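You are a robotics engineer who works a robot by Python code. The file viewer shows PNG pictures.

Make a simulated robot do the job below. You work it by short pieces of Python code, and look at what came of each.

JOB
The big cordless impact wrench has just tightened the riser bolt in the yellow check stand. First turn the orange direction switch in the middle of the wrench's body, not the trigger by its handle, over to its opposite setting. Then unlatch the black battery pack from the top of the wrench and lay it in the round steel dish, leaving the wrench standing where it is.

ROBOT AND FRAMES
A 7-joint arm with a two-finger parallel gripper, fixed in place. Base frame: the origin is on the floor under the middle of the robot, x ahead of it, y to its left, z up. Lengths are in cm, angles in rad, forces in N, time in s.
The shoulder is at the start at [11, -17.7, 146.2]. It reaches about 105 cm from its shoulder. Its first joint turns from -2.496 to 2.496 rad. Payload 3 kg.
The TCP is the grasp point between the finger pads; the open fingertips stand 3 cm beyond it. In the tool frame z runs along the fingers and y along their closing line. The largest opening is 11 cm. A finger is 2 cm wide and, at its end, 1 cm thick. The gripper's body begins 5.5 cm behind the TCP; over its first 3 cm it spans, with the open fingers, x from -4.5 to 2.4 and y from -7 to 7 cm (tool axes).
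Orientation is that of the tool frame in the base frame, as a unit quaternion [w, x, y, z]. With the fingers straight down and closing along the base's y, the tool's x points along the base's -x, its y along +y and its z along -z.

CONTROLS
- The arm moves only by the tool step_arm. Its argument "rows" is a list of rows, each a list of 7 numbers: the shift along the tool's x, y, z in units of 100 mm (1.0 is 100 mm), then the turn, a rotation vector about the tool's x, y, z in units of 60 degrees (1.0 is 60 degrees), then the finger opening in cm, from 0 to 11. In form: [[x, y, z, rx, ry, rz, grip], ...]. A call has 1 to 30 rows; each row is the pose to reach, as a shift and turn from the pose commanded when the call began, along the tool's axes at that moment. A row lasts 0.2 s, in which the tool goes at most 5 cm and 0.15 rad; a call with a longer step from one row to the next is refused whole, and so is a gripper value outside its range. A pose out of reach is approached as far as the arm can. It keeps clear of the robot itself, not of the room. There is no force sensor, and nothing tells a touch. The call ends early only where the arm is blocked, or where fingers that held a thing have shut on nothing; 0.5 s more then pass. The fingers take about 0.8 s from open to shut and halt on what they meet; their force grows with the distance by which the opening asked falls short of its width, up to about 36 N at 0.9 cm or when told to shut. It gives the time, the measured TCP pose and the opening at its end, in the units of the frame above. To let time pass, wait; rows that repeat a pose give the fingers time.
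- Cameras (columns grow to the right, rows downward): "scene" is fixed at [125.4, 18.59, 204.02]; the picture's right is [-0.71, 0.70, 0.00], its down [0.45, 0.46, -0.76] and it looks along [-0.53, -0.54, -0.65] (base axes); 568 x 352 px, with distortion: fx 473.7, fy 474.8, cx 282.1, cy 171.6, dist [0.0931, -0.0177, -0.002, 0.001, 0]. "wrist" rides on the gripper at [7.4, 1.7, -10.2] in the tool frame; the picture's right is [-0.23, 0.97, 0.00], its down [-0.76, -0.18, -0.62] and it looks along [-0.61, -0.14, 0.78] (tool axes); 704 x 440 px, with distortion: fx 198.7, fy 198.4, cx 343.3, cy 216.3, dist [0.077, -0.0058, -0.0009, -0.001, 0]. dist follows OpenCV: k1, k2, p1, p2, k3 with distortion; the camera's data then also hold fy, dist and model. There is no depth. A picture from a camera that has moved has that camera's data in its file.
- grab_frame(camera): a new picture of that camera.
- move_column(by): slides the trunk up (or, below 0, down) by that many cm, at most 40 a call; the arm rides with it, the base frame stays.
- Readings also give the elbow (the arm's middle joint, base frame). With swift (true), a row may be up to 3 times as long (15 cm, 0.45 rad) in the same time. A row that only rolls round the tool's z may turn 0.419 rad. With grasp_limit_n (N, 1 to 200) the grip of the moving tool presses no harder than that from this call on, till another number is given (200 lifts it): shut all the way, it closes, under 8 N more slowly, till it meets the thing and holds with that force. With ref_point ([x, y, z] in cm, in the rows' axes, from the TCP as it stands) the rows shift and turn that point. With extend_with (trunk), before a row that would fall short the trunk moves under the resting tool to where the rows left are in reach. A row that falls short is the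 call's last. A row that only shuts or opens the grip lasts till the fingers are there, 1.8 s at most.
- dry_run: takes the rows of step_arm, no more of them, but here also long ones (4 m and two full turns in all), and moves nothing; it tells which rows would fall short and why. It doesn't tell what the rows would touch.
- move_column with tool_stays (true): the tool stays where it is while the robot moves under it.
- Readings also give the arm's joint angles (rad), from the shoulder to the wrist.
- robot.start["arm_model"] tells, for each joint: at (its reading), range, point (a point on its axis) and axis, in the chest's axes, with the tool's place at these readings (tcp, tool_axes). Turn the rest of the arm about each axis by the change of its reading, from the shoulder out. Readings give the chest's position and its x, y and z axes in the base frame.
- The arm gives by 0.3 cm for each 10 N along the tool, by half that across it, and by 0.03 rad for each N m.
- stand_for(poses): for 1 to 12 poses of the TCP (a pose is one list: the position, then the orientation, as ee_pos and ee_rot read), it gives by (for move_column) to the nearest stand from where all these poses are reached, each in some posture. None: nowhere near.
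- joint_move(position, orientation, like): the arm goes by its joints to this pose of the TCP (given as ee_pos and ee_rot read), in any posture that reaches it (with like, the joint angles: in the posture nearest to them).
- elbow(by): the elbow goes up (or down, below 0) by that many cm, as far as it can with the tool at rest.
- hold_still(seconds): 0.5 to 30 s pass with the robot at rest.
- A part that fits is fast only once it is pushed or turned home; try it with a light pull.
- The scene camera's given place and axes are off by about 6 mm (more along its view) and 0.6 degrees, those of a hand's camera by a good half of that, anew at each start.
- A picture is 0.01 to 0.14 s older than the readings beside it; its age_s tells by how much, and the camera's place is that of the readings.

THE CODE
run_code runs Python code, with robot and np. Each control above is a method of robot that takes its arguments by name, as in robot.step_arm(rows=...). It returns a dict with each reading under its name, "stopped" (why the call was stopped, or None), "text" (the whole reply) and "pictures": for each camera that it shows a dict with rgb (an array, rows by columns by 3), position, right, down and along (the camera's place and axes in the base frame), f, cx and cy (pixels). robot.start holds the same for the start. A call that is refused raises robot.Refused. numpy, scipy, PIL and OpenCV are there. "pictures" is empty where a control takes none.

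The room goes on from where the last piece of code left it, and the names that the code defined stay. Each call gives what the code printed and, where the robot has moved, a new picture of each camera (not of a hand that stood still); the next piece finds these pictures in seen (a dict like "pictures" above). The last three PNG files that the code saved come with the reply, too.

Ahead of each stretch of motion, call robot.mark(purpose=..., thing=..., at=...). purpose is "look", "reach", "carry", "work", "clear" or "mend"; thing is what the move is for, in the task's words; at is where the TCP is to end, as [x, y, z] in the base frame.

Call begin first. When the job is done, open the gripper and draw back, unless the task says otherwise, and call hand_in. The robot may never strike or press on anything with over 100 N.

Request:
begin()

```text
The code runs in /workdir/runs/start0.
time_s: 0.0
ee_pos: [68.84, -11.08, 120.61]
ee_rot: [-0.001, 0.0, 1.0, 0.001]
gripper_width: 11.0
joint angles: [0.904, 0.637, -0.634, 0.105, 0.367, -0.688, 0.525]
elbow: [49.95, -21.85, 140.74]
trunk travel left (down, up): [-76.8, 12.2]
chest position: [0.38, -0.21, 137.65]
chest axes: [[1.0, 0.0, -0.0021], [0.0, 1.0, 0.0016], [0.0021, -0.0016, 1.0]]
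at 0 s; pictures: scene, wrist
```

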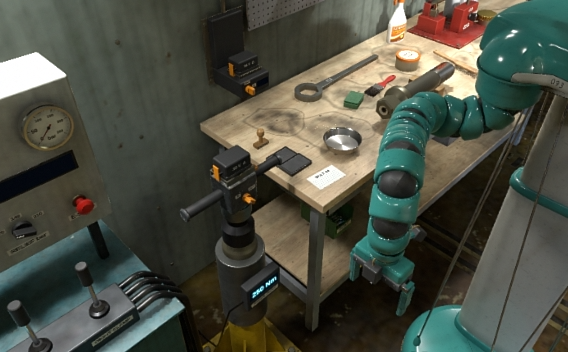

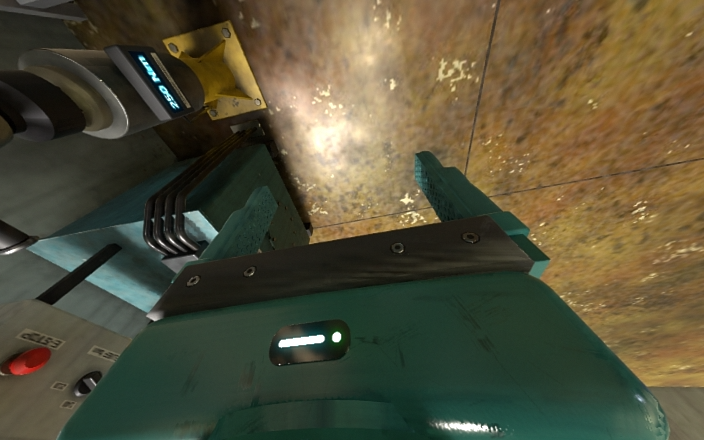

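```python
from PIL import Image
import cv2
s=robot.start
print(s.keys())
for k,v in s.items():
    if k not in('pictures',): print(k,v)
for c,p in s['pictures'].items():
    print(c,{k:v for k,v in p.items() if k!='rgb'})
def crop(p,box,sc,name):
    im=Image.fromarray(p['rgb'] if isinstance(p,dict) else p).crop(box)
    im=im.resize((int(im.width*sc),int(im.height*sc)),Image.BICUBIC); im.save(name)
crop(s['pictures']['scene'],(170,130,310,270),7,'a.png')
crop(s['pictures']['scene'],(0,0,568,352),2.5,'b.png')
crop(s['pictures']['scene'],(190,0,310,120),7,'c.png')
```

```text
dict_keys(['stopped', 'text', 'time_s', 'ee_pos', 'ee_rot', 'gripper_width', 'joint angles', 'elbow', 'trunk travel left (down, up)', 'chest position', 'chest axes', 'pictures', 'arm_model'])
stopped None
text time_s: 0.0
ee_pos: [68.84, -11.08, 120.61]
ee_rot: [-0.001, 0.0, 1.0, 0.001]
gripper_width: 11.0
joint angles: [0.904, 0.637, -0.634, 0.105, 0.367, -0.688, 0.525]
elbow: [49.95, -21.85, 140.74]
trunk travel left (down, up): [-76.8, 12.2]
chest position: [0.38, -0.21, 137.65]
chest axes: [[1.0, 0.0, -0.0021], [0.0, 1.0, 0.0016], [0.0021, -0.0016, 1.0]]
time_s 0.0
ee_pos [68.84, -11.08, 120.61]
ee_rot [-0.001, 0.0, 1.0, 0.001]
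gripper_width 11.0
joint angles [0.904, 0.637, -0.634, 0.105, 0.367, -0.688, 0.525]
elbow [49.95, -21.85, 140.74]
trunk travel left (down, up) [-76.8, 12.2]
chest position [0.38, -0.21, 137.65]
chest axes [[1.0, 0.0, -0.0021], [0.0, 1.0, 0.0016], [0.0021, -0.0016, 1.0]]
arm_model {'at': [0.90443, 0.63635, -0.63303, 0.10455, 0.36652, -0.68818, 0.52482], 'range': [[-2.46091, 2.46091], [-0.41888, 0.64577], [-0.62832, 0.62832], [-0.29671, 0.64577], [-2.86234, 2.86234], [-0.68068, 0.68068], [-3.00197, 3.00197]], 'point': [[10.7, -17.48, 8.56], [16.97, -25.44, -7.07], [26.85, -31.78, -3.13], [49.65, -21.33, 3.25], [54.61, -18.45, 6.35], [68.24, -10.58, 2.88], [68.26, -10.6, -3.12]], 'axis': [[0.0021, -0.0016, -1.0], [-2.3584, -1.8542, -0.0019], [0.4138, -0.5244, -1.8851], [1.279, -3.5696, 1.2738], [0.7609, 0.4421, 0.4749], [1.5024, -2.5967, 0.0101], [0.0029, -0.0022, -1.0]], 'slides': [False, False, False, False, False, False, False], 'tcp': [68.3, -10.63, -16.62], 'tool_axes': [[-1.0, 0.0003, -0.0029], [0.0003, 1.0, -0.0022], [0.0029, -0.0022, -1.0]]}
scene {'position': array([125.4 ,  18.59, 204.02]), 'right': array([-0.7142,  0.6999,  0.    ]), 'down': array([ 0.4542,  0.4634, -0.7609]), 'along': array([-0.5326, -0.5434, -0.6489]), 'f': 473.7, 'cx': 282.1, 'cy': 171.6, 'fy': 474.8, 'dist': array([ 0.0931, -0.0177, -0.002 ,  0.001 ,  0.    ]), 'model': 'radial', 'age_s': 0.034}
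wrist {'position': array([ 61.56,  -9.29, 130.8 ]), 'right': array([2.266e-01, 9.740e-01, 8.000e-04]), 'down': array([ 0.7632, -0.1781,  0.6212]), 'along': array([ 0.6051, -0.1402, -0.7837]), 'f': 198.7, 'cx': 343.3, 'cy': 216.3, 'fy': 198.4, 'dist': array([ 0.077 , -0.0058, -0.0009, -0.001 ,  0.    ]), 'model': 'radial', 'age_s': 0.047}
at 0 s; pictures: a.png, b.png, c.png
```

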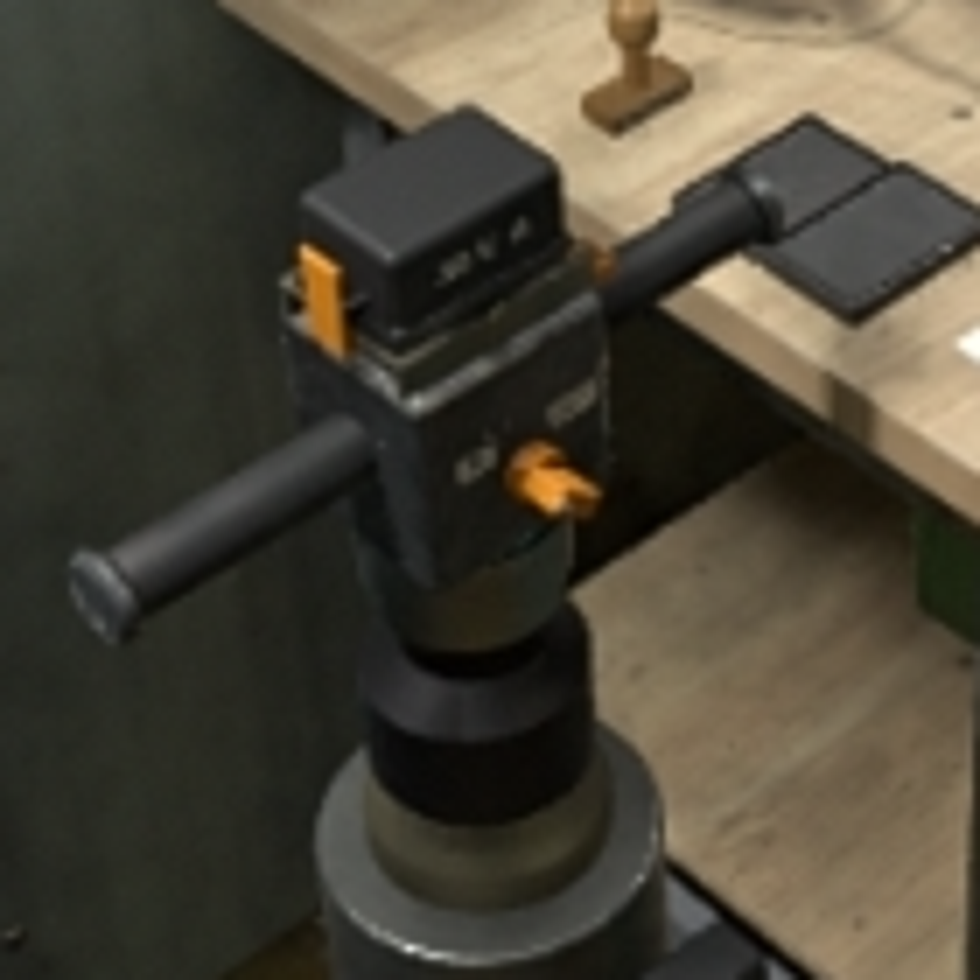

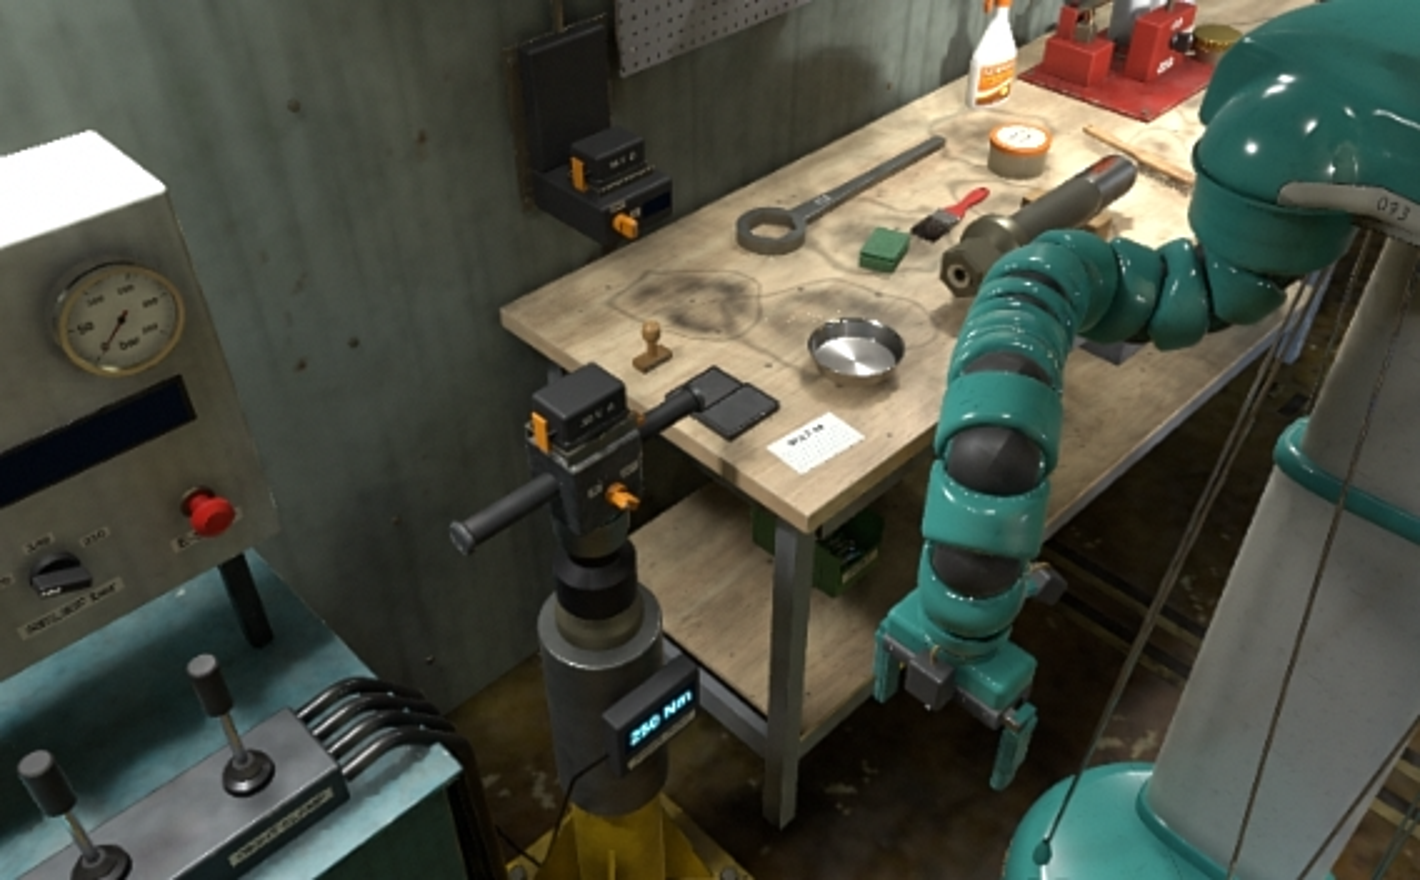

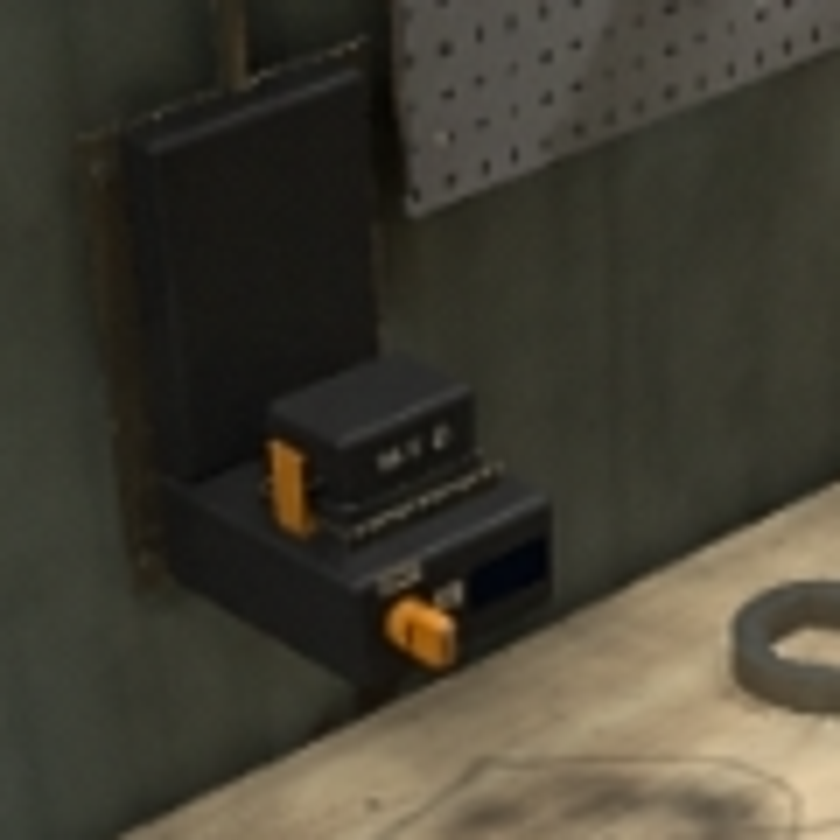

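```python
from scipy.spatial.transform import Rotation as Rot
def Kof(p): return np.array([[p['f'],0,p['cx']],[0,p['fy'],p['cy']],[0,0,1]])
def Rof(p): return np.array([p['right'],p['down'],p['along']]).T
def ray(p,uv):
    n=cv2.undistortPointsIter(np.array([[uv]],float),Kof(p),np.array(p['dist'],float),None,None,(3,100,1e-9))[0,0]
    d=Rof(p)@np.array([n[0],n[1],1]); return np.array(p['position'],float),d/np.linalg.norm(d)
def proj(p,X):
    X=np.atleast_2d(np.array(X,float)); c=(X-p['position'])@Rof(p)
    return cv2.projectPoints(c,np.zeros(3),np.zeros(3),Kof(p),np.array(p['dist'],float))[0][:,0]
def tri(*obs):
    A=np.zeros((3,3));b=np.zeros(3);rs=[]
    for p,uv in obs:
        o,d=ray(p,uv);M=np.eye(3)-np.outer(d,d);A+=M;b+=M@o;rs.append((o,M))
    X=np.linalg.solve(A,b);return X.round(2),[round(float(np.linalg.norm(M@(X-o))),2) for o,M in rs]
def hit(p,uv,ax,val):
    o,d=ray(p,uv);return (o+d*(val-o[ax])/d[ax]).round(2)
def avg(cam,n=6):
    ps=[robot.grab_frame(camera=cam)['pictures'][cam] for i in range(n)]
    p=dict(ps[-1]);p['rgb']=np.mean([q['rgb'].astype(float) for q in ps],0).round().astype(np.uint8);return p
S0=avg('scene',10);W0=avg('wrist',4)
def gam(p,g=0.6): 
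    a=p['rgb'] if isinstance(p,dict) else p
    return (255*(a/255.)**g).astype(np.uint8)
crop(gam(S0),(200,135,280,225),12,'a.png')
crop(gam(S0),(190,210,310,352),7,'b.png')
crop(gam(W0),(0,0,280,180),5,'c.png')
```

```text
at 0 s; pictures: a.png, b.png, c.png
```

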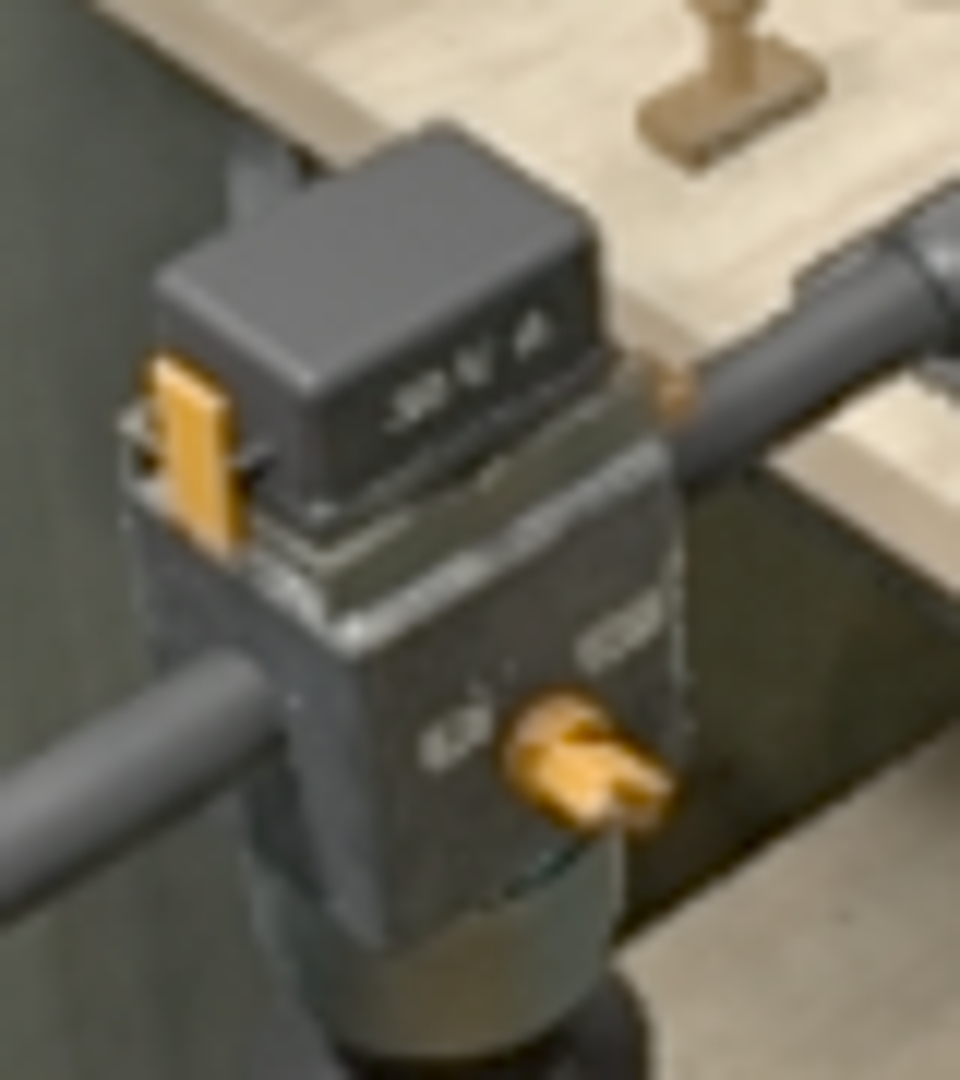

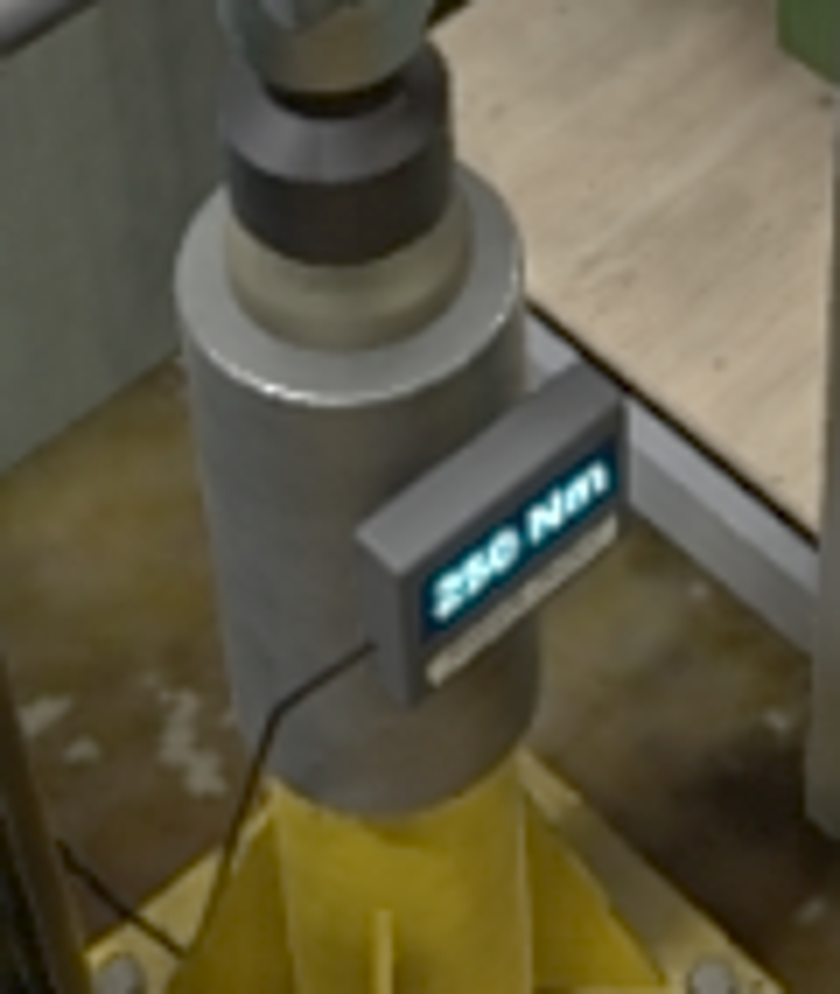

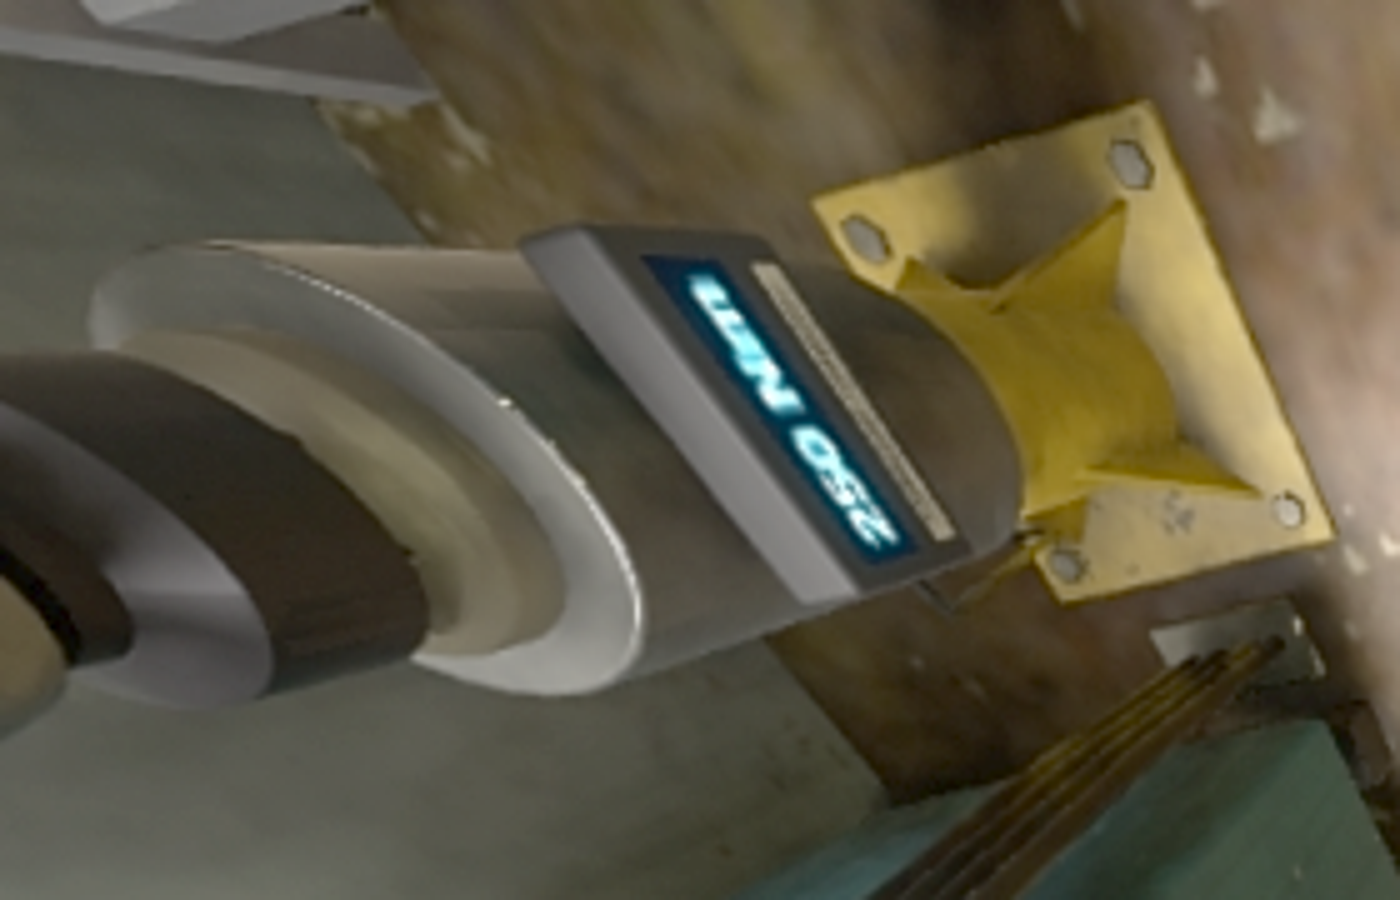

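```python
def U(box,sc): return lambda x,y:(box[0]+x/sc-.5,box[1]+y/sc-.5)
ub=U((190,210),7);uc=U((0,0),5);ua=U((200,135),12)
for a,b in [((400,574),(860,595)),((357,533),(797,603)),((628,398),(580,225)),((585,360),(520,243)),((415,706),(972,550)),((432,675),(943,538)),((612,525),(765,265))]:
    print(tri((S0,ub(*a)),(W0,uc(*b))))
for z in (95,100,105,110):
    print(z,[hit(S0,ub(*q),2,z) for q in [(176,285),(523,262),(330,405)]],[hit(W0,uc(*q),2,z) for q in [(200,243),(640,620),(510,400),(560,692)]])
```

```text
(array([ 65.7 , -59.77,  66.83]), [0.12, 0.12])
(array([ 65.49, -63.3 ,  66.71]), [0.27, 0.27])
(array([ 50.68, -59.17,  67.59]), [0.13, 0.13])
(array([ 50.71, -62.3 ,  67.71]), [0.02, 0.02])
(array([ 65.45, -59.74,  55.59]), [0.2, 0.2])
(array([ 64.48, -59.44,  57.73]), [0.29, 0.29])
(array([ 51.81, -59.27,  57.84]), [0.06, 0.06])
95 [array([ 75.26, -61.11,  95.  ]), array([ 63.95, -51.74,  95.  ]), array([ 74.7 , -51.72,  95.  ])] [array([ 54.16, -46.83,  95.  ]), array([ 63.28, -44.59,  95.  ]), array([ 58.02, -42.83,  95.  ]), array([ 64.67, -48.89,  95.  ])]
100 [array([ 77.56, -57.46, 100.  ]), array([ 66.77, -48.51, 100.  ]), array([ 77.02, -48.5 , 100.  ])] [array([ 55.19, -41.59, 100.  ]), array([ 63.04, -39.66, 100.  ]), array([ 58.51, -38.15, 100.  ]), array([ 64.23, -43.36, 100.  ])]
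105 [array([ 79.86, -53.8 , 105.  ]), array([ 69.59, -45.29, 105.  ]), array([ 79.35, -45.27, 105.  ])] [array([ 56.23, -36.34, 105.  ]), array([ 62.8 , -34.73, 105.  ]), array([ 59.01, -33.46, 105.  ]), array([ 63.8 , -37.83, 105.  ])]
110 [array([ 82.16, -50.15, 110.  ]), array([ 72.41, -42.06, 110.  ]), array([ 81.67, -42.05, 110.  ])] [array([ 57.26, -31.1 , 110.  ]), array([ 62.56, -29.8 , 110.  ]), array([ 59.5 , -28.78, 110.  ]), array([ 63.37, -32.3 , 110.  ])]
at 0 s; pictures: none, as the robot has not moved
```

```python
from scipy.optimize import least_squares
ps=[ub(*q) for q in [(176,285),(523,262),(330,405),(215,370),(480,355),(270,392),(510,315),(195,220),(490,190)]]
pw=[uc(*q) for q in [(200,243),(640,620),(510,400),(560,692),(330,288),(580,480),(620,680),(95,310),(460,680)]]
def res(v):
    return [np.hypot(*(hit0(p,q,v[2])[:2]-v[:2]))-v[3] for p,L in((S0,ps),(W0,pw)) for q in L]
def hit0(p,uv,z,ax=2):
    o,d=ray(p,uv);return o+d*(z-o[ax])/d[ax]
r=least_squares(res,[58,-72,75,9]);print(r.x,r.fun.round(2))
cx,cy=r.x[:2]
o,d=ray(S0,ua(378,250))
t=((np.array([cx,cy])-o[:2])@d[:2])/(d[:2]@d[:2]);print(o+t*d)
zt=(o+t*d)[2]
for q in [(158,275),(313,388),(597,215),(442,120)]: print(hit(S0,ua(*q),2,zt))
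for y in (-68,-66,-64,-62,-60): print(hit(S0,ua(560,745),1,y),hit(S0,ua(630,800),1,y))
for z in (70,75,80,85,90): print(z,hit(S0,(342,140),2,z),hit(S0,(323,207),2,z),hit(S0,(200,123),2,z))
print(hit(S0,(312,331),2,0))
```

```text
[ 58.14455231 -71.85840699  73.13459539   8.73626725] [ 0.06  0.13  0.04  0.31  0.22 -0.09  0.16  0.04 -0.05  0.02 -0.32  0.1
 -0.23 -0.23 -0.15 -0.02 -0.1   0.09]
[ 58.21479142 -71.91055064 115.20110751]
[ 62.77 -74.96 115.2 ]
[ 62.8  -68.87 115.2 ]
[ 53.36 -69.14 115.2 ]
[ 53.59 -74.9  115.2 ]
[ 56.6  -68.    99.75] [ 54.31 -68.    96.17]
[ 58.19 -66.   102.15] [ 55.95 -66.    98.66]
[ 59.78 -64.   104.56] [ 57.59 -64.   101.15]
[ 61.37 -62.   106.97] [ 59.24 -62.   103.64]
[ 62.96 -60.   109.38] [ 60.88 -60.   106.13]
70 [-20.81 -90.23  70.  ] [ 18.97 -66.6   70.  ] [  18.55 -148.3    70.  ]
75 [-15.35 -86.17  75.  ] [ 22.94 -63.42  75.  ] [  22.54 -142.07   75.  ]
80 [ -9.9  -82.11  80.  ] [ 26.91 -60.25  80.  ] [  26.52 -135.85   80.  ]
85 [ -4.44 -78.05  85.  ] [ 30.88 -57.07  85.  ] [  30.51 -129.62   85.  ]
90 [  1.01 -73.99  90.  ] [ 34.85 -53.89  90.  ] [  34.5  -123.39   90.  ]
[ 29.07 -59.53   0.  ]
at 0 s; pictures: none, as the robot has not moved
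```

```python
from scipy.spatial.transform import Slerp
def q2R(q): return Rot.from_quat([q[1],q[2],q[3],q[0]])
def R2q(R): q=R.as_quat();return [float(q[3]),float(q[0]),float(q[1]),float(q[2])]
def frame(z,x):
    z=np.array(z,float);z/=np.linalg.norm(z);x=np.array(x,float);x-=z*(x@z);x/=np.linalg.norm(x)
    return Rot.from_matrix(np.array([x,np.cross(z,x),z]).T)
def roll(R,deg): return R*Rot.from_rotvec([0,0,np.radians(deg)])
cmd=dict(p=np.array(s['ee_pos']),R=q2R(s['ee_rot']),g=11.0)
def row(p,R,g):
    return [float(v) for v in list(cmd['R'].inv().apply(np.array(p)-cmd['p'])/10)+list((cmd['R'].inv()*R).as_rotvec()/(np.pi/3))+[g]]
RS=frame([0,-1,0],[0,0,1])
def P(p,R): return [float(v) for v in p]+R2q(R)
RB1=frame([0,0,-1],[0,-1,0]);RB2=frame([0,0,-1],[0,1,0])
for name,L in dict(sw=[P((58.2,-61,102),roll(RS,a)) for a in(-50,0,50)],pre=[P((59,-48,112),RS),P((58.2,-55,102),RS)],b1=[P((58.2,-72,115),RB1),P((58.2,-72,125),RB1)],b2=[P((58.2,-72,115),RB2),P((58.2,-72,125),RB2)],d=[P((-4,-78,90),RB1)]).items():
    print(name,robot.stand_for(poses=L)['text'])
print(robot.dry_run(rows=[row((59,-48,112),RS,6),row((58.2,-55,102),roll(RS,-40),6),row((58.2,-61,102),roll(RS,-40),6),row((58.2,-61,102),roll(RS,40),6)])['text'])
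```

```text
sw by: 0.0
pre by: 0.0
b1 by: None
b2 by: None
d by: -10.0
would fall short: row 1, 2, 3, 4 (row 1: joint 2, 3, 6 at its end (1 is at the shoulder); short by 37.9 cm and 2.025 rad; another posture of the arm reaches the last pose; with extend_with the robot looks for a place from which the rows are in reach)
at 0 s; pictures: scene, wrist
```

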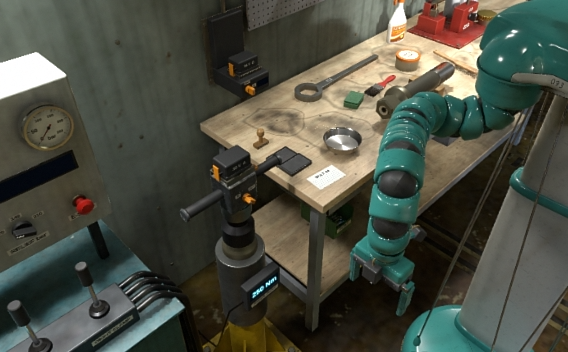

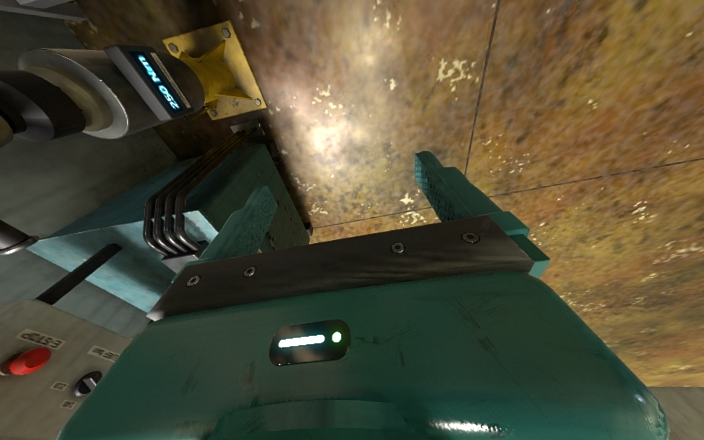

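```python
am=s['arm_model'];q0=np.array(am['at']);rng=np.array(am['range']);PT=np.array(am['point']);AX=np.array(am['axis'])
CH=np.array(s['chest position']);CA=np.array(s['chest axes']).T
def fk(q,dz=0,pts=False):
    R=np.eye(3);t=np.zeros(3);L=[]
    for i in range(7):
        L.append(R@PT[i]+t)
        Ri=Rot.from_rotvec(AX[i]*(q[i]-q0[i])).as_matrix()
        t=t+R@(PT[i]-Ri@PT[i]);R=R@Ri
    p=CA@(R@np.array(am['tcp'])+t)+CH+[0,0,dz];Rt=CA@R@np.array(am['tool_axes']).T
    if pts: return np.array([CA@l+CH+[0,0,dz] for l in L]+[p])
    return p,Rot.from_matrix(Rt)
mul=np.linalg.norm(AX,axis=1)
def ik(p,R,qi,dz=0,w=0.02,wm=0.0):
    mid=rng.mean(1);half=(rng[:,1]-rng[:,0])/2
    def f(q):
        pp,RR=fk(q,dz)
        return np.r_[pp-p,30*(RR*R.inv()).as_rotvec(),w*mul*(q-qi),wm*((q-mid)/half)**3]
    r=least_squares(f,np.clip(qi,rng[:,0]+1e-3,rng[:,1]-1e-3),bounds=(rng[:,0],rng[:,1]))
    return r.x,np.linalg.norm(r.fun[:6])
np.set_printoptions(suppress=True,precision=2,linewidth=160)
print(fk(q0,pts=True)); print(fk(np.zeros(7),pts=True))
rs=np.random.RandomState(0)
for dz in (0,-15,-30):
    sol=[]
    for i in range(25):
        q,e=ik(np.array([58.2,-55,102]),RS,rng[:,0]+rs.rand(7)*(rng[:,1]-rng[:,0]),dz,w=0,wm=0.3)
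        if e<0.1 and not any(np.abs(q-x).max()<0.1 for x in sol): sol.append(q);print(dz,q,fk(q,dz,True)[3])
```

```text
[[ 11.1  -17.7  146.16]
 [ 17.34 -25.64 130.5 ]
 [ 27.22 -31.98 134.41]
 [ 50.04 -21.55 140.76]
 [ 55.   -18.67 143.86]
 [ 68.63 -10.79 140.37]
 [ 68.63 -10.81 134.37]
 [ 68.65 -10.81 120.87]]
[[ 11.1  -17.7  146.16]
 [ 21.19 -17.71 130.5 ]
 [ 21.2  -13.86 118.73]
 [ 25.22 -13.85  93.17]
 [ 25.23 -13.85  86.65]
 [ 14.69 -13.85  74.45]
 [ 14.69 -13.86  68.45]
 [ 14.69 -13.86  54.95]]
0 [-0.3   0.25  0.32  0.   -1.33 -0.38 -0.89] [ 48.2  -18.25 110.  ]
0 [ 0.93  0.11 -0.22  0.33  1.27  0.25  1.41] [ 37.99 -28.99  98.78]
0 [-0.14  0.34  0.48 -0.1   1.25  0.26  2.62] [ 47.98 -29.7  119.98]
0 [ 0.29  0.16 -0.05  0.31 -1.62 -0.44 -1.72] [ 42.9  -20.6   99.66]
-15 [ 0.91  0.16 -0.29  0.4   1.56  0.26  0.83] [ 42.94 -29.9   87.96]
-15 [-0.5   0.37  0.5  -0.07 -1.49 -0.33 -0.96] [ 50.07 -16.46 107.7 ]
-15 [-0.05  0.54  0.5  -0.2   0.77  0.32  2.61] [ 47.31 -33.68 120.42]
-15 [ 0.55  0.22 -0.34  0.4  -1.87 -0.38 -2.36] [ 49.49 -17.99  93.11]
-30 [ 0.91  0.29 -0.32  0.4   1.72  0.35  0.44] [ 49.13 -35.05  82.54]
-30 [ 0.61  0.33 -0.45  0.43 -1.87 -0.4  -2.83] [ 53.99 -18.95  88.97]
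-30 [-0.6   0.49  0.59  0.   -1.49 -0.33 -1.54] [ 48.53 -16.33 102.24]
-30 [-0.09  0.29  0.39  0.44 -0.87 -0.59 -2.6 ] [ 47.78 -28.73  84.48]
at 0 s; pictures: none, as the robot has not moved
```

```python
# axes at zero
Rr=np.eye(3);AX0=[]
for i in range(7):
    AX0.append(Rr@AX[i]/mul[i]);Rr=Rr@Rot.from_rotvec(AX[i]*(-q0[i])).as_matrix()
AX0=np.round(np.array(AX0));T0=Rr@np.array(am['tool_axes']).T;print(AX0,T0);T0=np.round(T0)
SUB=[(0,0),(1,8.5),(1,6.5),(1,6.5),(2,6.5),(2,6.5),(3,6.5),(3,6.5),(3,6.5),(3,6.5),(4,6.5),(5,6),(5,6.5),(5,6.5),(6,6)]
def rod(a,t):
    K=np.array([[0,-a[2],a[1]],[a[2],0,-a[0]],[-a[1],a[0],0]]);return np.eye(3)+np.sin(t)*K+(1-np.cos(t))*K@K
def fk(q,dz=0,pts=False):
    R=np.eye(3);p=np.array([11.1,-17.7,146.16+dz]);L=[];Rs=[rod(AX0[i],q[i]) for i in range(7)]
    for j,l in SUB:
        p=p-R[:,2]*l;L.append(p);R=R@Rs[j]
    p=p-R[:,2]*13.5
    if pts: return np.array(L+[p])
    return p,Rot.from_matrix(R@T0)
print(fk(q0,pts=True)[[3,5,9,10,13,14,15]],R2q(fk(q0)[1]))
def sols(p,R,dz,n=25):
    sol=[]
    for i in range(n):
        q,e=ik(np.array(p),R,rng[:,0]+rs.rand(7)*(rng[:,1]-rng[:,0]),dz,w=0,wm=0.3)
        if e<0.1 and not any(np.abs(q-x).max()<0.1 for x in sol): sol.append(q);print(dz,q,fk(q,dz,True)[9])
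    return sol
for dz in (0,-15,-30): sols([58.2,-55,102],RS,dz)
```

```text
[[ 0. -0. -1.]
 [-0. -1.  0.]
 [-1.  0. -0.]
 [-0. -1.  0.]
 [ 0. -0. -1.]
 [ 0. -1.  0.]
 [ 0. -0. -1.]] [[-1. -0.  0.]
 [-0.  1. -0.]
 [-0. -0. -1.]]
[[ 17.33 -25.62 130.52]
 [ 27.2  -31.95 134.42]
 [ 49.96 -21.53 140.76]
 [ 54.91 -18.66 143.84]
 [ 68.58 -10.76 140.41]
 [ 68.58 -10.76 134.41]
 [ 68.59 -10.77 120.91]] [0.00035312260248868176, 0.00010352076577999394, 0.9999998422823437, -0.0004242913698944497]
0 [-0.74  0.48  0.63 -0.21 -1.92 -0.39 -0.57] [ 48.35 -19.82 117.52]
0 [ 0.56  0.14 -0.26  0.3   1.13  0.4   1.47] [ 39.46 -20.43 100.15]
0 [ 0.31  0.15 -0.08  0.32 -1.68 -0.44 -1.73] [ 38.64 -22.24  98.79]
0 [-2.03 -0.09  0.55 -0.2   0.46 -0.38 -1.44] [ 40.07 -19.63 104.47]
0 [-2.18 -0.11  0.49 -0.23 -2.52  0.38  1.65] [ 40.06 -19.47 103.38]
-15 [ 0.4   0.18 -0.22  0.41 -1.77 -0.41 -2.19] [ 42.74 -20.77  90.9 ]
-15 [ 0.48  0.17 -0.29  0.4   1.24  0.39  0.98] [ 42.91 -19.8   91.71]
-30 [ 0.44  0.26 -0.31  0.43  1.32  0.41  0.59] [ 47.65 -20.87  86.09]
-30 [ 0.44  0.26 -0.31  0.43 -1.81 -0.41 -2.56] [ 47.67 -20.93  86.03]
at 0 s; pictures: none, as the robot has not moved
```

```python
def pitch(a,yaw=0): 
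    a=np.radians(a);return Rot.from_euler('z',yaw,degrees=True)*frame([0,-np.cos(a),-np.sin(a)],[0,-np.sin(a),np.cos(a)])
qa,e=ik(np.array([59,-50,110]),RS,np.array([0.5,0.2,-0.25,0.32,-1.68,-0.44,-1.73]),0,w=0.02,wm=0.3);print(qa,e)
for t in np.linspace(0,1,9):
    q=q0+(qa-q0)*t;p,R=fk(q);print(p,R.as_matrix()[:,2],R.as_matrix()[:,0],fk(q,0,True)[9])
for a in (0,30,45,60):
    print('pitch',a);sols([58.2,-72,113],pitch(a),0,12);print(' lifted');sols([58.2,-72,123],pitch(a),0,12);print(' dish');sols([-4,-78,92],pitch(a),0,12)
```

```text
[ 0.28  0.15 -0.18  0.37 -1.82 -0.45 -1.97] 0.0008854727591846343
[ 68.59 -10.77 120.91] [ 0. -0. -1.] [-1.  0. -0.] [ 49.96 -21.53 140.76]
[ 75.63 -13.78 121.88] [ 0.22  0.01 -0.98] [-0.96 -0.17 -0.22] [ 51.29 -22.2  138.25]
[ 80.92 -19.12 121.18] [ 0.38 -0.05 -0.93] [-0.89 -0.3  -0.35] [ 52.37 -22.6  134.57]
[ 83.57 -26.12 118.47] [ 0.46 -0.18 -0.87] [-0.83 -0.43 -0.34] [ 52.93 -22.57 129.88]
[ 82.97 -33.75 114.32] [ 0.45 -0.38 -0.81] [-0.81 -0.55 -0.19] [ 52.68 -22.06 124.44]
[ 79.14 -40.87 110.11] [ 0.35 -0.6  -0.72] [-0.79 -0.6   0.11] [ 51.4  -21.12 118.58]
[ 72.88 -46.46 107.42] [ 0.21 -0.8  -0.56] [-0.68 -0.54  0.5 ] [ 48.95 -19.91 112.68]
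[ 65.63 -49.72 107.35] [ 0.08 -0.94 -0.32] [-0.41 -0.32  0.85] [ 45.31 -18.66 107.11]
[ 59. -50. 110.] [ 0. -1.  0.] [-0.  0.  1.] [ 40.59 -17.62 102.18]
pitch 0
0 [-1.88 -0.23  0.51 -0.19  0.92 -0.33 -1.73] [ 41.76 -34.47 110.44]
0 [ 0.23  0.23  0.24  0.29 -1.06 -0.39 -1.91] [ 40.77 -36.84 106.93]
0 [ 0.84  0.24 -0.25  0.28  1.39  0.33  1.22] [ 42.7  -34.31 107.33]
0 [-1.94 -0.23  0.48 -0.2  -2.17  0.33  1.39] [ 42.01 -34.28 110.  ]
0 [-0.35  0.55  0.63 -0.17  0.87  0.31  2.41] [ 47.8  -33.53 124.67]
 lifted
0 [ 0.22  0.26  0.28  0.33 -0.9  -0.42 -2.17] [ 42.26 -38.24 112.12]
0 [-1.93 -0.26  0.55 -0.24  1.07 -0.33 -2.04] [ 43.31 -34.51 115.5 ]
0 [ 0.83  0.27 -0.28  0.32  1.51  0.34  0.91] [ 44.74 -34.93 112.56]
0 [-1.96 -0.26  0.53 -0.25 -2.04  0.33  1.09] [ 43.51 -34.44 115.25]
0 [ 0.74  0.27 -0.2   0.33 -1.52 -0.35 -2.25] [ 44.72 -35.36 112.02]
 dish
0 [ 1.04 -0.04  0.5   0.26  1.29  0.13  2.97] [ -5.17 -34.15  99.01]
0 [-0.37  0.02  0.45 -0.3  -2.29 -0.31  1.19] [ 10.62 -39.53  97.83]
0 [-0.3   0.04  0.48 -0.29  0.78  0.32 -1.99] [ 10.83 -40.    98.51]
0 [ 1.85  0.05  0.09  0.34  1.93 -0.11  1.38] [  1.99 -33.85  93.19]
0 [ 1.14 -0.02  0.46  0.27 -2.03 -0.11 -0.1 ] [ -4.64 -33.88  98.17]
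0 [ 1.72  0.05  0.17  0.33 -0.88  0.08 -1.94] [  0.42 -33.51  93.7 ]
pitch 30
0 [ 0.2   0.29  0.34  0.32 -0.38 -0.52 -2.3 ] [ 42.25 -40.12 115.08]
0 [ 0.95  0.29 -0.34  0.3   1.89  0.46  0.72] [ 44.71 -37.08 115.51]
0 [ 0.93  0.3  -0.32  0.31 -1.23 -0.47 -2.43] [ 44.78 -37.13 115.32]
 lifted
0 [ 0.95  0.35 -0.35  0.31 -1.23 -0.52 -2.55] [ 46.25 -38.39 122.01]
0 [ 0.94  0.35 -0.35  0.31  1.92  0.52  0.59] [ 46.28 -38.4  121.97]
0 [-1.91 -0.36  0.55 -0.25  1.75 -0.51 -2.41] [ 44.11 -38.76 123.99]
0 [-1.93 -0.36  0.54 -0.25 -1.38  0.51  0.72] [ 44.34 -38.67 123.8 ]
0 [ 0.16  0.35  0.38  0.32 -0.38 -0.55 -2.46] [ 44.48 -40.4  121.85]
0 [-0.23  0.38  0.61  0.2   2.86  0.46  0.72] [ 44.82 -37.07 125.48]
 dish
0 [ 1.46  0.04  0.49  0.39  0.81 -0.21 -2.95] [ -6.14 -36.14 103.01]
0 [ 2.12  0.07 -0.18  0.44  0.22 -0.36  2.48] [  6.75 -39.51  98.2 ]
pitch 45
0 [-1.87 -0.36  0.51 -0.22 -1.12  0.53  0.79] [ 42.96 -41.59 121.98]
0 [ 1.05  0.35 -0.37  0.28 -1.03 -0.55 -2.46] [ 44.53 -40.99 120.28]
0 [ 1.06  0.35 -0.37  0.27  2.11  0.55  0.69] [ 44.5  -41.   120.32]
0 [ 0.16  0.35  0.39  0.27 -0.17 -0.56 -2.4 ] [ 43.55 -41.91 120.42]
0 [-0.29  0.53  0.62  0.02  2.63  0.34  0.72] [ 46.93 -36.78 130.16]
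 lifted
0 [ 1.05  0.42 -0.36  0.27  2.17  0.61  0.62] [ 45.43 -42.52 127.3 ]
0 [ 1.08  0.42 -0.39  0.27 -0.98 -0.61 -2.5 ] [ 45.13 -42.6  127.53]
0 [ 0.09  0.43  0.43  0.24 -0.28 -0.58 -2.55] [ 46.08 -41.05 128.29]
0 [-2.03 -0.42  0.41 -0.26 -0.99  0.61  0.65] [ 44.88 -42.65 127.7 ]
 dish
0 [ 1.54  0.1   0.43  0.41 -2.33  0.37  0.08] [ -5.48 -39.97 104.74]
0 [ 1.42  0.08  0.53  0.39  0.95 -0.34 -3.  ] [ -6.31 -39.83 106.54]
pitch 60
0 [ 1.19  0.42 -0.38  0.21  2.45  0.61  0.78] [ 42.86 -46.52 125.84]
0 [-1.97 -0.42  0.37 -0.22 -0.69  0.61  0.76] [ 43.02 -46.42 125.65]
0 [ 0.13  0.45  0.42  0.17 -0.14 -0.56 -2.53] [ 45.68 -43.31 127.24]
0 [-1.97 -0.42  0.37 -0.22  2.45 -0.61 -2.38] [ 43.01 -46.42 125.65]
 lifted
0 [ 1.14  0.49 -0.33  0.21  2.57  0.67  0.75] [ 43.37 -47.76 133.26]
0 [ 0.15  0.53  0.38  0.15 -0.33 -0.58 -2.62] [ 47.24 -42.99 135.42]
0 [ 1.32  0.53 -0.43  0.15 -0.47 -0.64 -2.26] [ 41.3  -48.76 135.52]
 dish
0 [ 1.46  0.15  0.45  0.37 -2.29  0.48  0.03] [ -4.66 -44.77 108.08]
0 [ 2.25  0.15 -0.41  0.39  2.65  0.53 -0.59] [  7.98 -48.56 107.4 ]
0 [ 2.13  0.16 -0.29  0.41 -0.32 -0.55  2.63] [  6.65 -48.2  105.87]
at 0 s; pictures: none, as the robot has not moved
```

```python
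def chk(poses,g=11):
    return robot.dry_run(rows=[row(p,R,g) for p,R in poses])['text']
pA=np.array([59,-50,110.])
for k in (0,0.3,0.6,1):
    L=[]
    for t in np.linspace(0,1,21)[1:]:
        p,R=fk(q0+(qa-q0)*t);pl=cmd['p']+(pA-cmd['p'])*t
        L.append((pl+(p-pl)*k,R))
    print(k,chk(L+[((58.2,-61,102),roll(RS,-45)),((58.2,-61,102),roll(RS,45))]))
```

```text
0 would fall short: row 1, 2, 3, 4, 5, 6, 7, 8, 9, 10, 11, 12, 13, 14, 15, 16, 17, 18, 19, 20, 21, 22 (row 1: joint 2, 3, 6 at its end (1 is at the shoulder); short by 2.1 cm and 0.122 rad; another posture of the arm reaches the last pose; with extend_with the robot looks for a place from which the rows are in reach)
0.3 would fall short: row 1, 2, 3, 4, 5, 6, 7, 8, 9, 10, 11, 12, 13, 14, 15, 16, 17, 18, 19, 20, 21, 22 (row 1: joint 2, 3, 6 at its end (1 is at the shoulder); short by 1.4 cm and 0.122 rad; another posture of the arm reaches the last pose; with extend_with the robot looks for a place from which the rows are in reach)
0.6 would fall short: row 1, 2, 3, 4, 5, 6, 7, 8, 9, 10, 11, 12, 13, 14, 15, 16, 17, 18, 19, 20, 21 (row 1: joint 2, 3, 6 at its end (1 is at the shoulder); short by 1.6 cm and 0.105 rad; another posture of the arm reaches the last pose; with extend_with the robot looks for a place from which the rows are in reach)
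1 every row is in reach
at 0 s; pictures: scene, wrist
```

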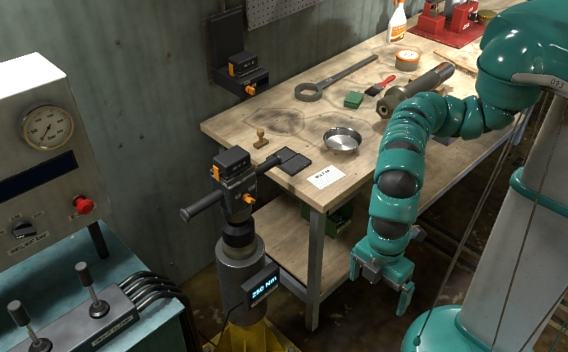

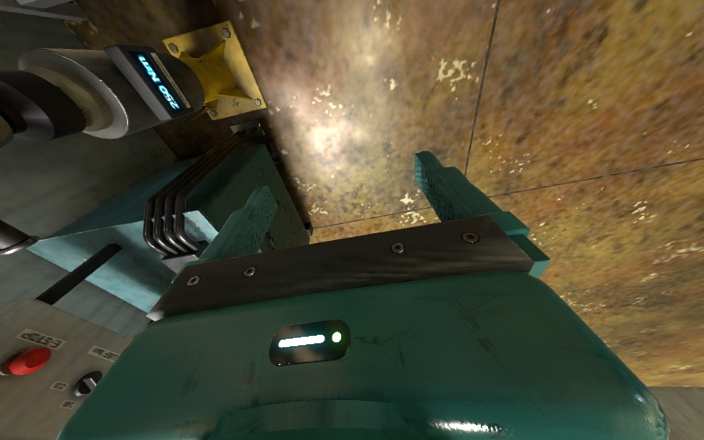

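```python
from scipy.optimize import minimize
def bez(qs,qe,c,t): return (1-t)**3*qs+3*(1-t)**2*t*c[:7]+3*(1-t)*t*t*c[7:]+t**3*qe
def optpath(qs,qe,dz=0,m=0.07):
    ts=np.linspace(0,1,15)
    c0=np.r_[qs+(qe-qs)/3,qs+2*(qe-qs)/3]
    def f(c):
        Q=[bez(qs,qe,c,t) for t in ts];F=[fk(q,dz) for q in Q]
        return np.concatenate([np.r_[F[i+1][0]-F[i][0],20*(F[i+1][1]*F[i][1].inv()).as_rotvec(),5*mul*(Q[i+1]-Q[i])] for i in range(14)])
    lo=np.tile(rng[:,0]+m,2);hi=np.tile(rng[:,1]-m,2)
    return least_squares(f,np.clip(c0,lo+1e-3,hi-1e-3),bounds=(lo,hi)).x
c=optpath(q0,qa)
L=[fk(bez(q0,qa,c,t)) for t in np.linspace(0,1,21)[1:]]
for (p,R),t in zip(L,np.linspace(0,1,21)[1:]): print(p,R.as_matrix()[:,2],bez(q0,qa,c,t))
print(chk(L+[((58.2,-61,102),roll(RS,-45)),((58.2,-61,102),roll(RS,45))]))
```

```text
[ 70.49 -13.54 118.66] [ 0.02 -0.05 -1.  ] [ 0.89  0.61 -0.62  0.1   0.23 -0.68  0.37]
[ 72.13 -16.28 116.53] [ 0.04 -0.11 -0.99] [ 0.87  0.59 -0.61  0.09  0.08 -0.67  0.22]
[ 73.56 -18.95 114.63] [ 0.06 -0.18 -0.98] [ 0.85  0.57 -0.6   0.09 -0.08 -0.66  0.07]
[ 74.79 -21.5  113.01] [ 0.09 -0.26 -0.96] [ 0.83  0.54 -0.59  0.09 -0.24 -0.65 -0.07]
[ 75.83 -23.91 111.72] [ 0.11 -0.34 -0.93] [ 0.8   0.52 -0.58  0.09 -0.41 -0.64 -0.21]
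[ 76.65 -26.19 110.73] [ 0.13 -0.42 -0.9 ] [ 0.77  0.49 -0.57  0.1  -0.58 -0.63 -0.34]
[ 77.21 -28.35 110.03] [ 0.14 -0.5  -0.85] [ 0.74  0.47 -0.56  0.11 -0.75 -0.62 -0.47]
[ 77.46 -30.4  109.56] [ 0.15 -0.58 -0.8 ] [ 0.71  0.44 -0.54  0.12 -0.91 -0.62 -0.6 ]
[ 77.34 -32.36 109.24] [ 0.15 -0.65 -0.74] [ 0.68  0.41 -0.53  0.13 -1.07 -0.61 -0.72]
[ 76.82 -34.25 109.02] [ 0.15 -0.72 -0.68] [ 0.64  0.39 -0.51  0.14 -1.22 -0.6  -0.84]
[ 75.88 -36.08 108.83] [ 0.13 -0.78 -0.61] [ 0.61  0.36 -0.49  0.16 -1.37 -0.59 -0.96]
[ 74.55 -37.86 108.65] [ 0.1  -0.83 -0.54] [ 0.57  0.33 -0.47  0.18 -1.5  -0.58 -1.08]
[ 72.86 -39.57 108.46] [ 0.07 -0.88 -0.47] [ 0.54  0.31 -0.44  0.2  -1.61 -0.57 -1.2 ]
[ 70.89 -41.23 108.27] [ 0.04 -0.92 -0.4 ] [ 0.5   0.28 -0.42  0.22 -1.71 -0.56 -1.31]
[ 68.71 -42.83 108.12] [ 0.01 -0.95 -0.33] [ 0.46  0.26 -0.39  0.24 -1.79 -0.54 -1.42]
[ 66.45 -44.38 108.05] [-0.02 -0.97 -0.25] [ 0.42  0.24 -0.35  0.27 -1.85 -0.53 -1.53]
[ 64.2  -45.88 108.12] [-0.04 -0.98 -0.19] [ 0.39  0.21 -0.32  0.29 -1.88 -0.51 -1.64]
[ 62.11 -47.35 108.4 ] [-0.05 -0.99 -0.12] [ 0.35  0.19 -0.28  0.32 -1.89 -0.49 -1.75]
[ 60.32 -48.74 109.  ] [-0.03 -1.   -0.06] [ 0.32  0.17 -0.23  0.35 -1.87 -0.47 -1.86]
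[ 59. -50. 110.] [ 0. -1.  0.] [ 0.28  0.15 -0.18  0.37 -1.82 -0.45 -1.97]
would fall short: row 18, 19, 20, 21 (row 18: joint 2, 3 at its end (1 is at the shoulder); short by 2.8 cm and 0.105 rad; another posture of the arm reaches the last pose; with extend_with the robot looks for a place from which the rows are in reach)
at 0 s; pictures: scene, wrist
```

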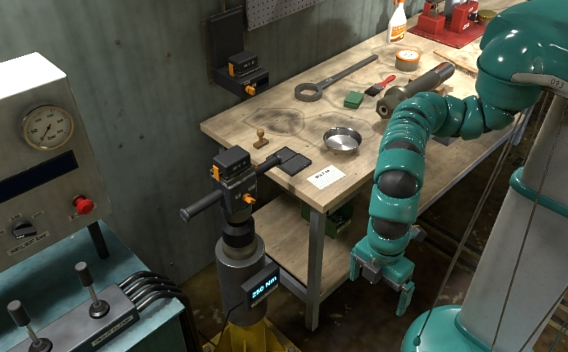

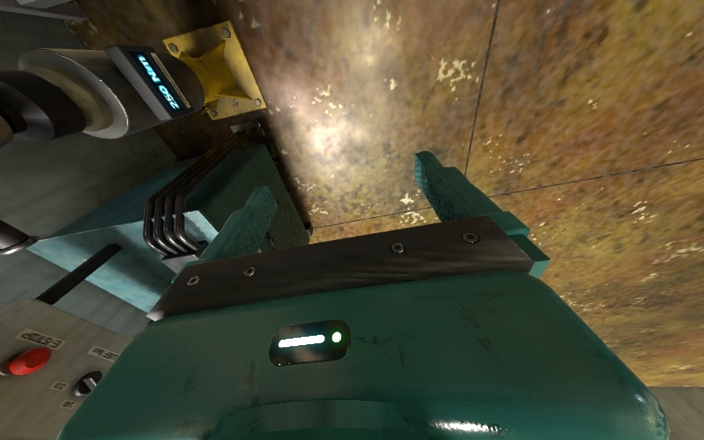

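```python
pA=np.array([58.5,-51.5,108.])
qa,e=ik(pA,RS,np.array([0.45,0.2,-0.25,0.32,-1.68,-0.44,-1.73]),0,w=0.02,wm=0.3);print(qa,e)
robot.mark(purpose="reach",thing="orange direction switch",at=[58.2,-62,102])
r=robot.joint_move(position=[float(v) for v in pA],orientation=R2q(RS),like=[float(v) for v in qa]);print(r['text'])
cmd.update(p=pA,R=RS)
W1=avg('wrist',5);S1=avg('scene',5)
crop(gam(W1,.7),(270,90,410,250),7,'a.png')
```

```text
[ 0.3   0.15 -0.16  0.37 -1.79 -0.44 -1.92] 0.000810728535691288
time_s: 5.7
ee_pos: [58.72, -51.7, 107.82]
ee_rot: [0.501, 0.499, -0.501, 0.499]
gripper_width: 11.0
joint angles: [0.871, 0.579, -0.644, -0.297, -1.127, -0.538, -0.457]
elbow: [49.12, -23.46, 127.33]
trunk travel left (down, up): [-81.9, 7.1]
chest position: [0.36, -0.32, 142.7]
chest axes: [[1.0, 0.0, -0.0019], [0.0, 1.0, 0.0021], [0.0019, -0.0021, 1.0]]
at 6 s; pictures: scene, wrist, a.png
```

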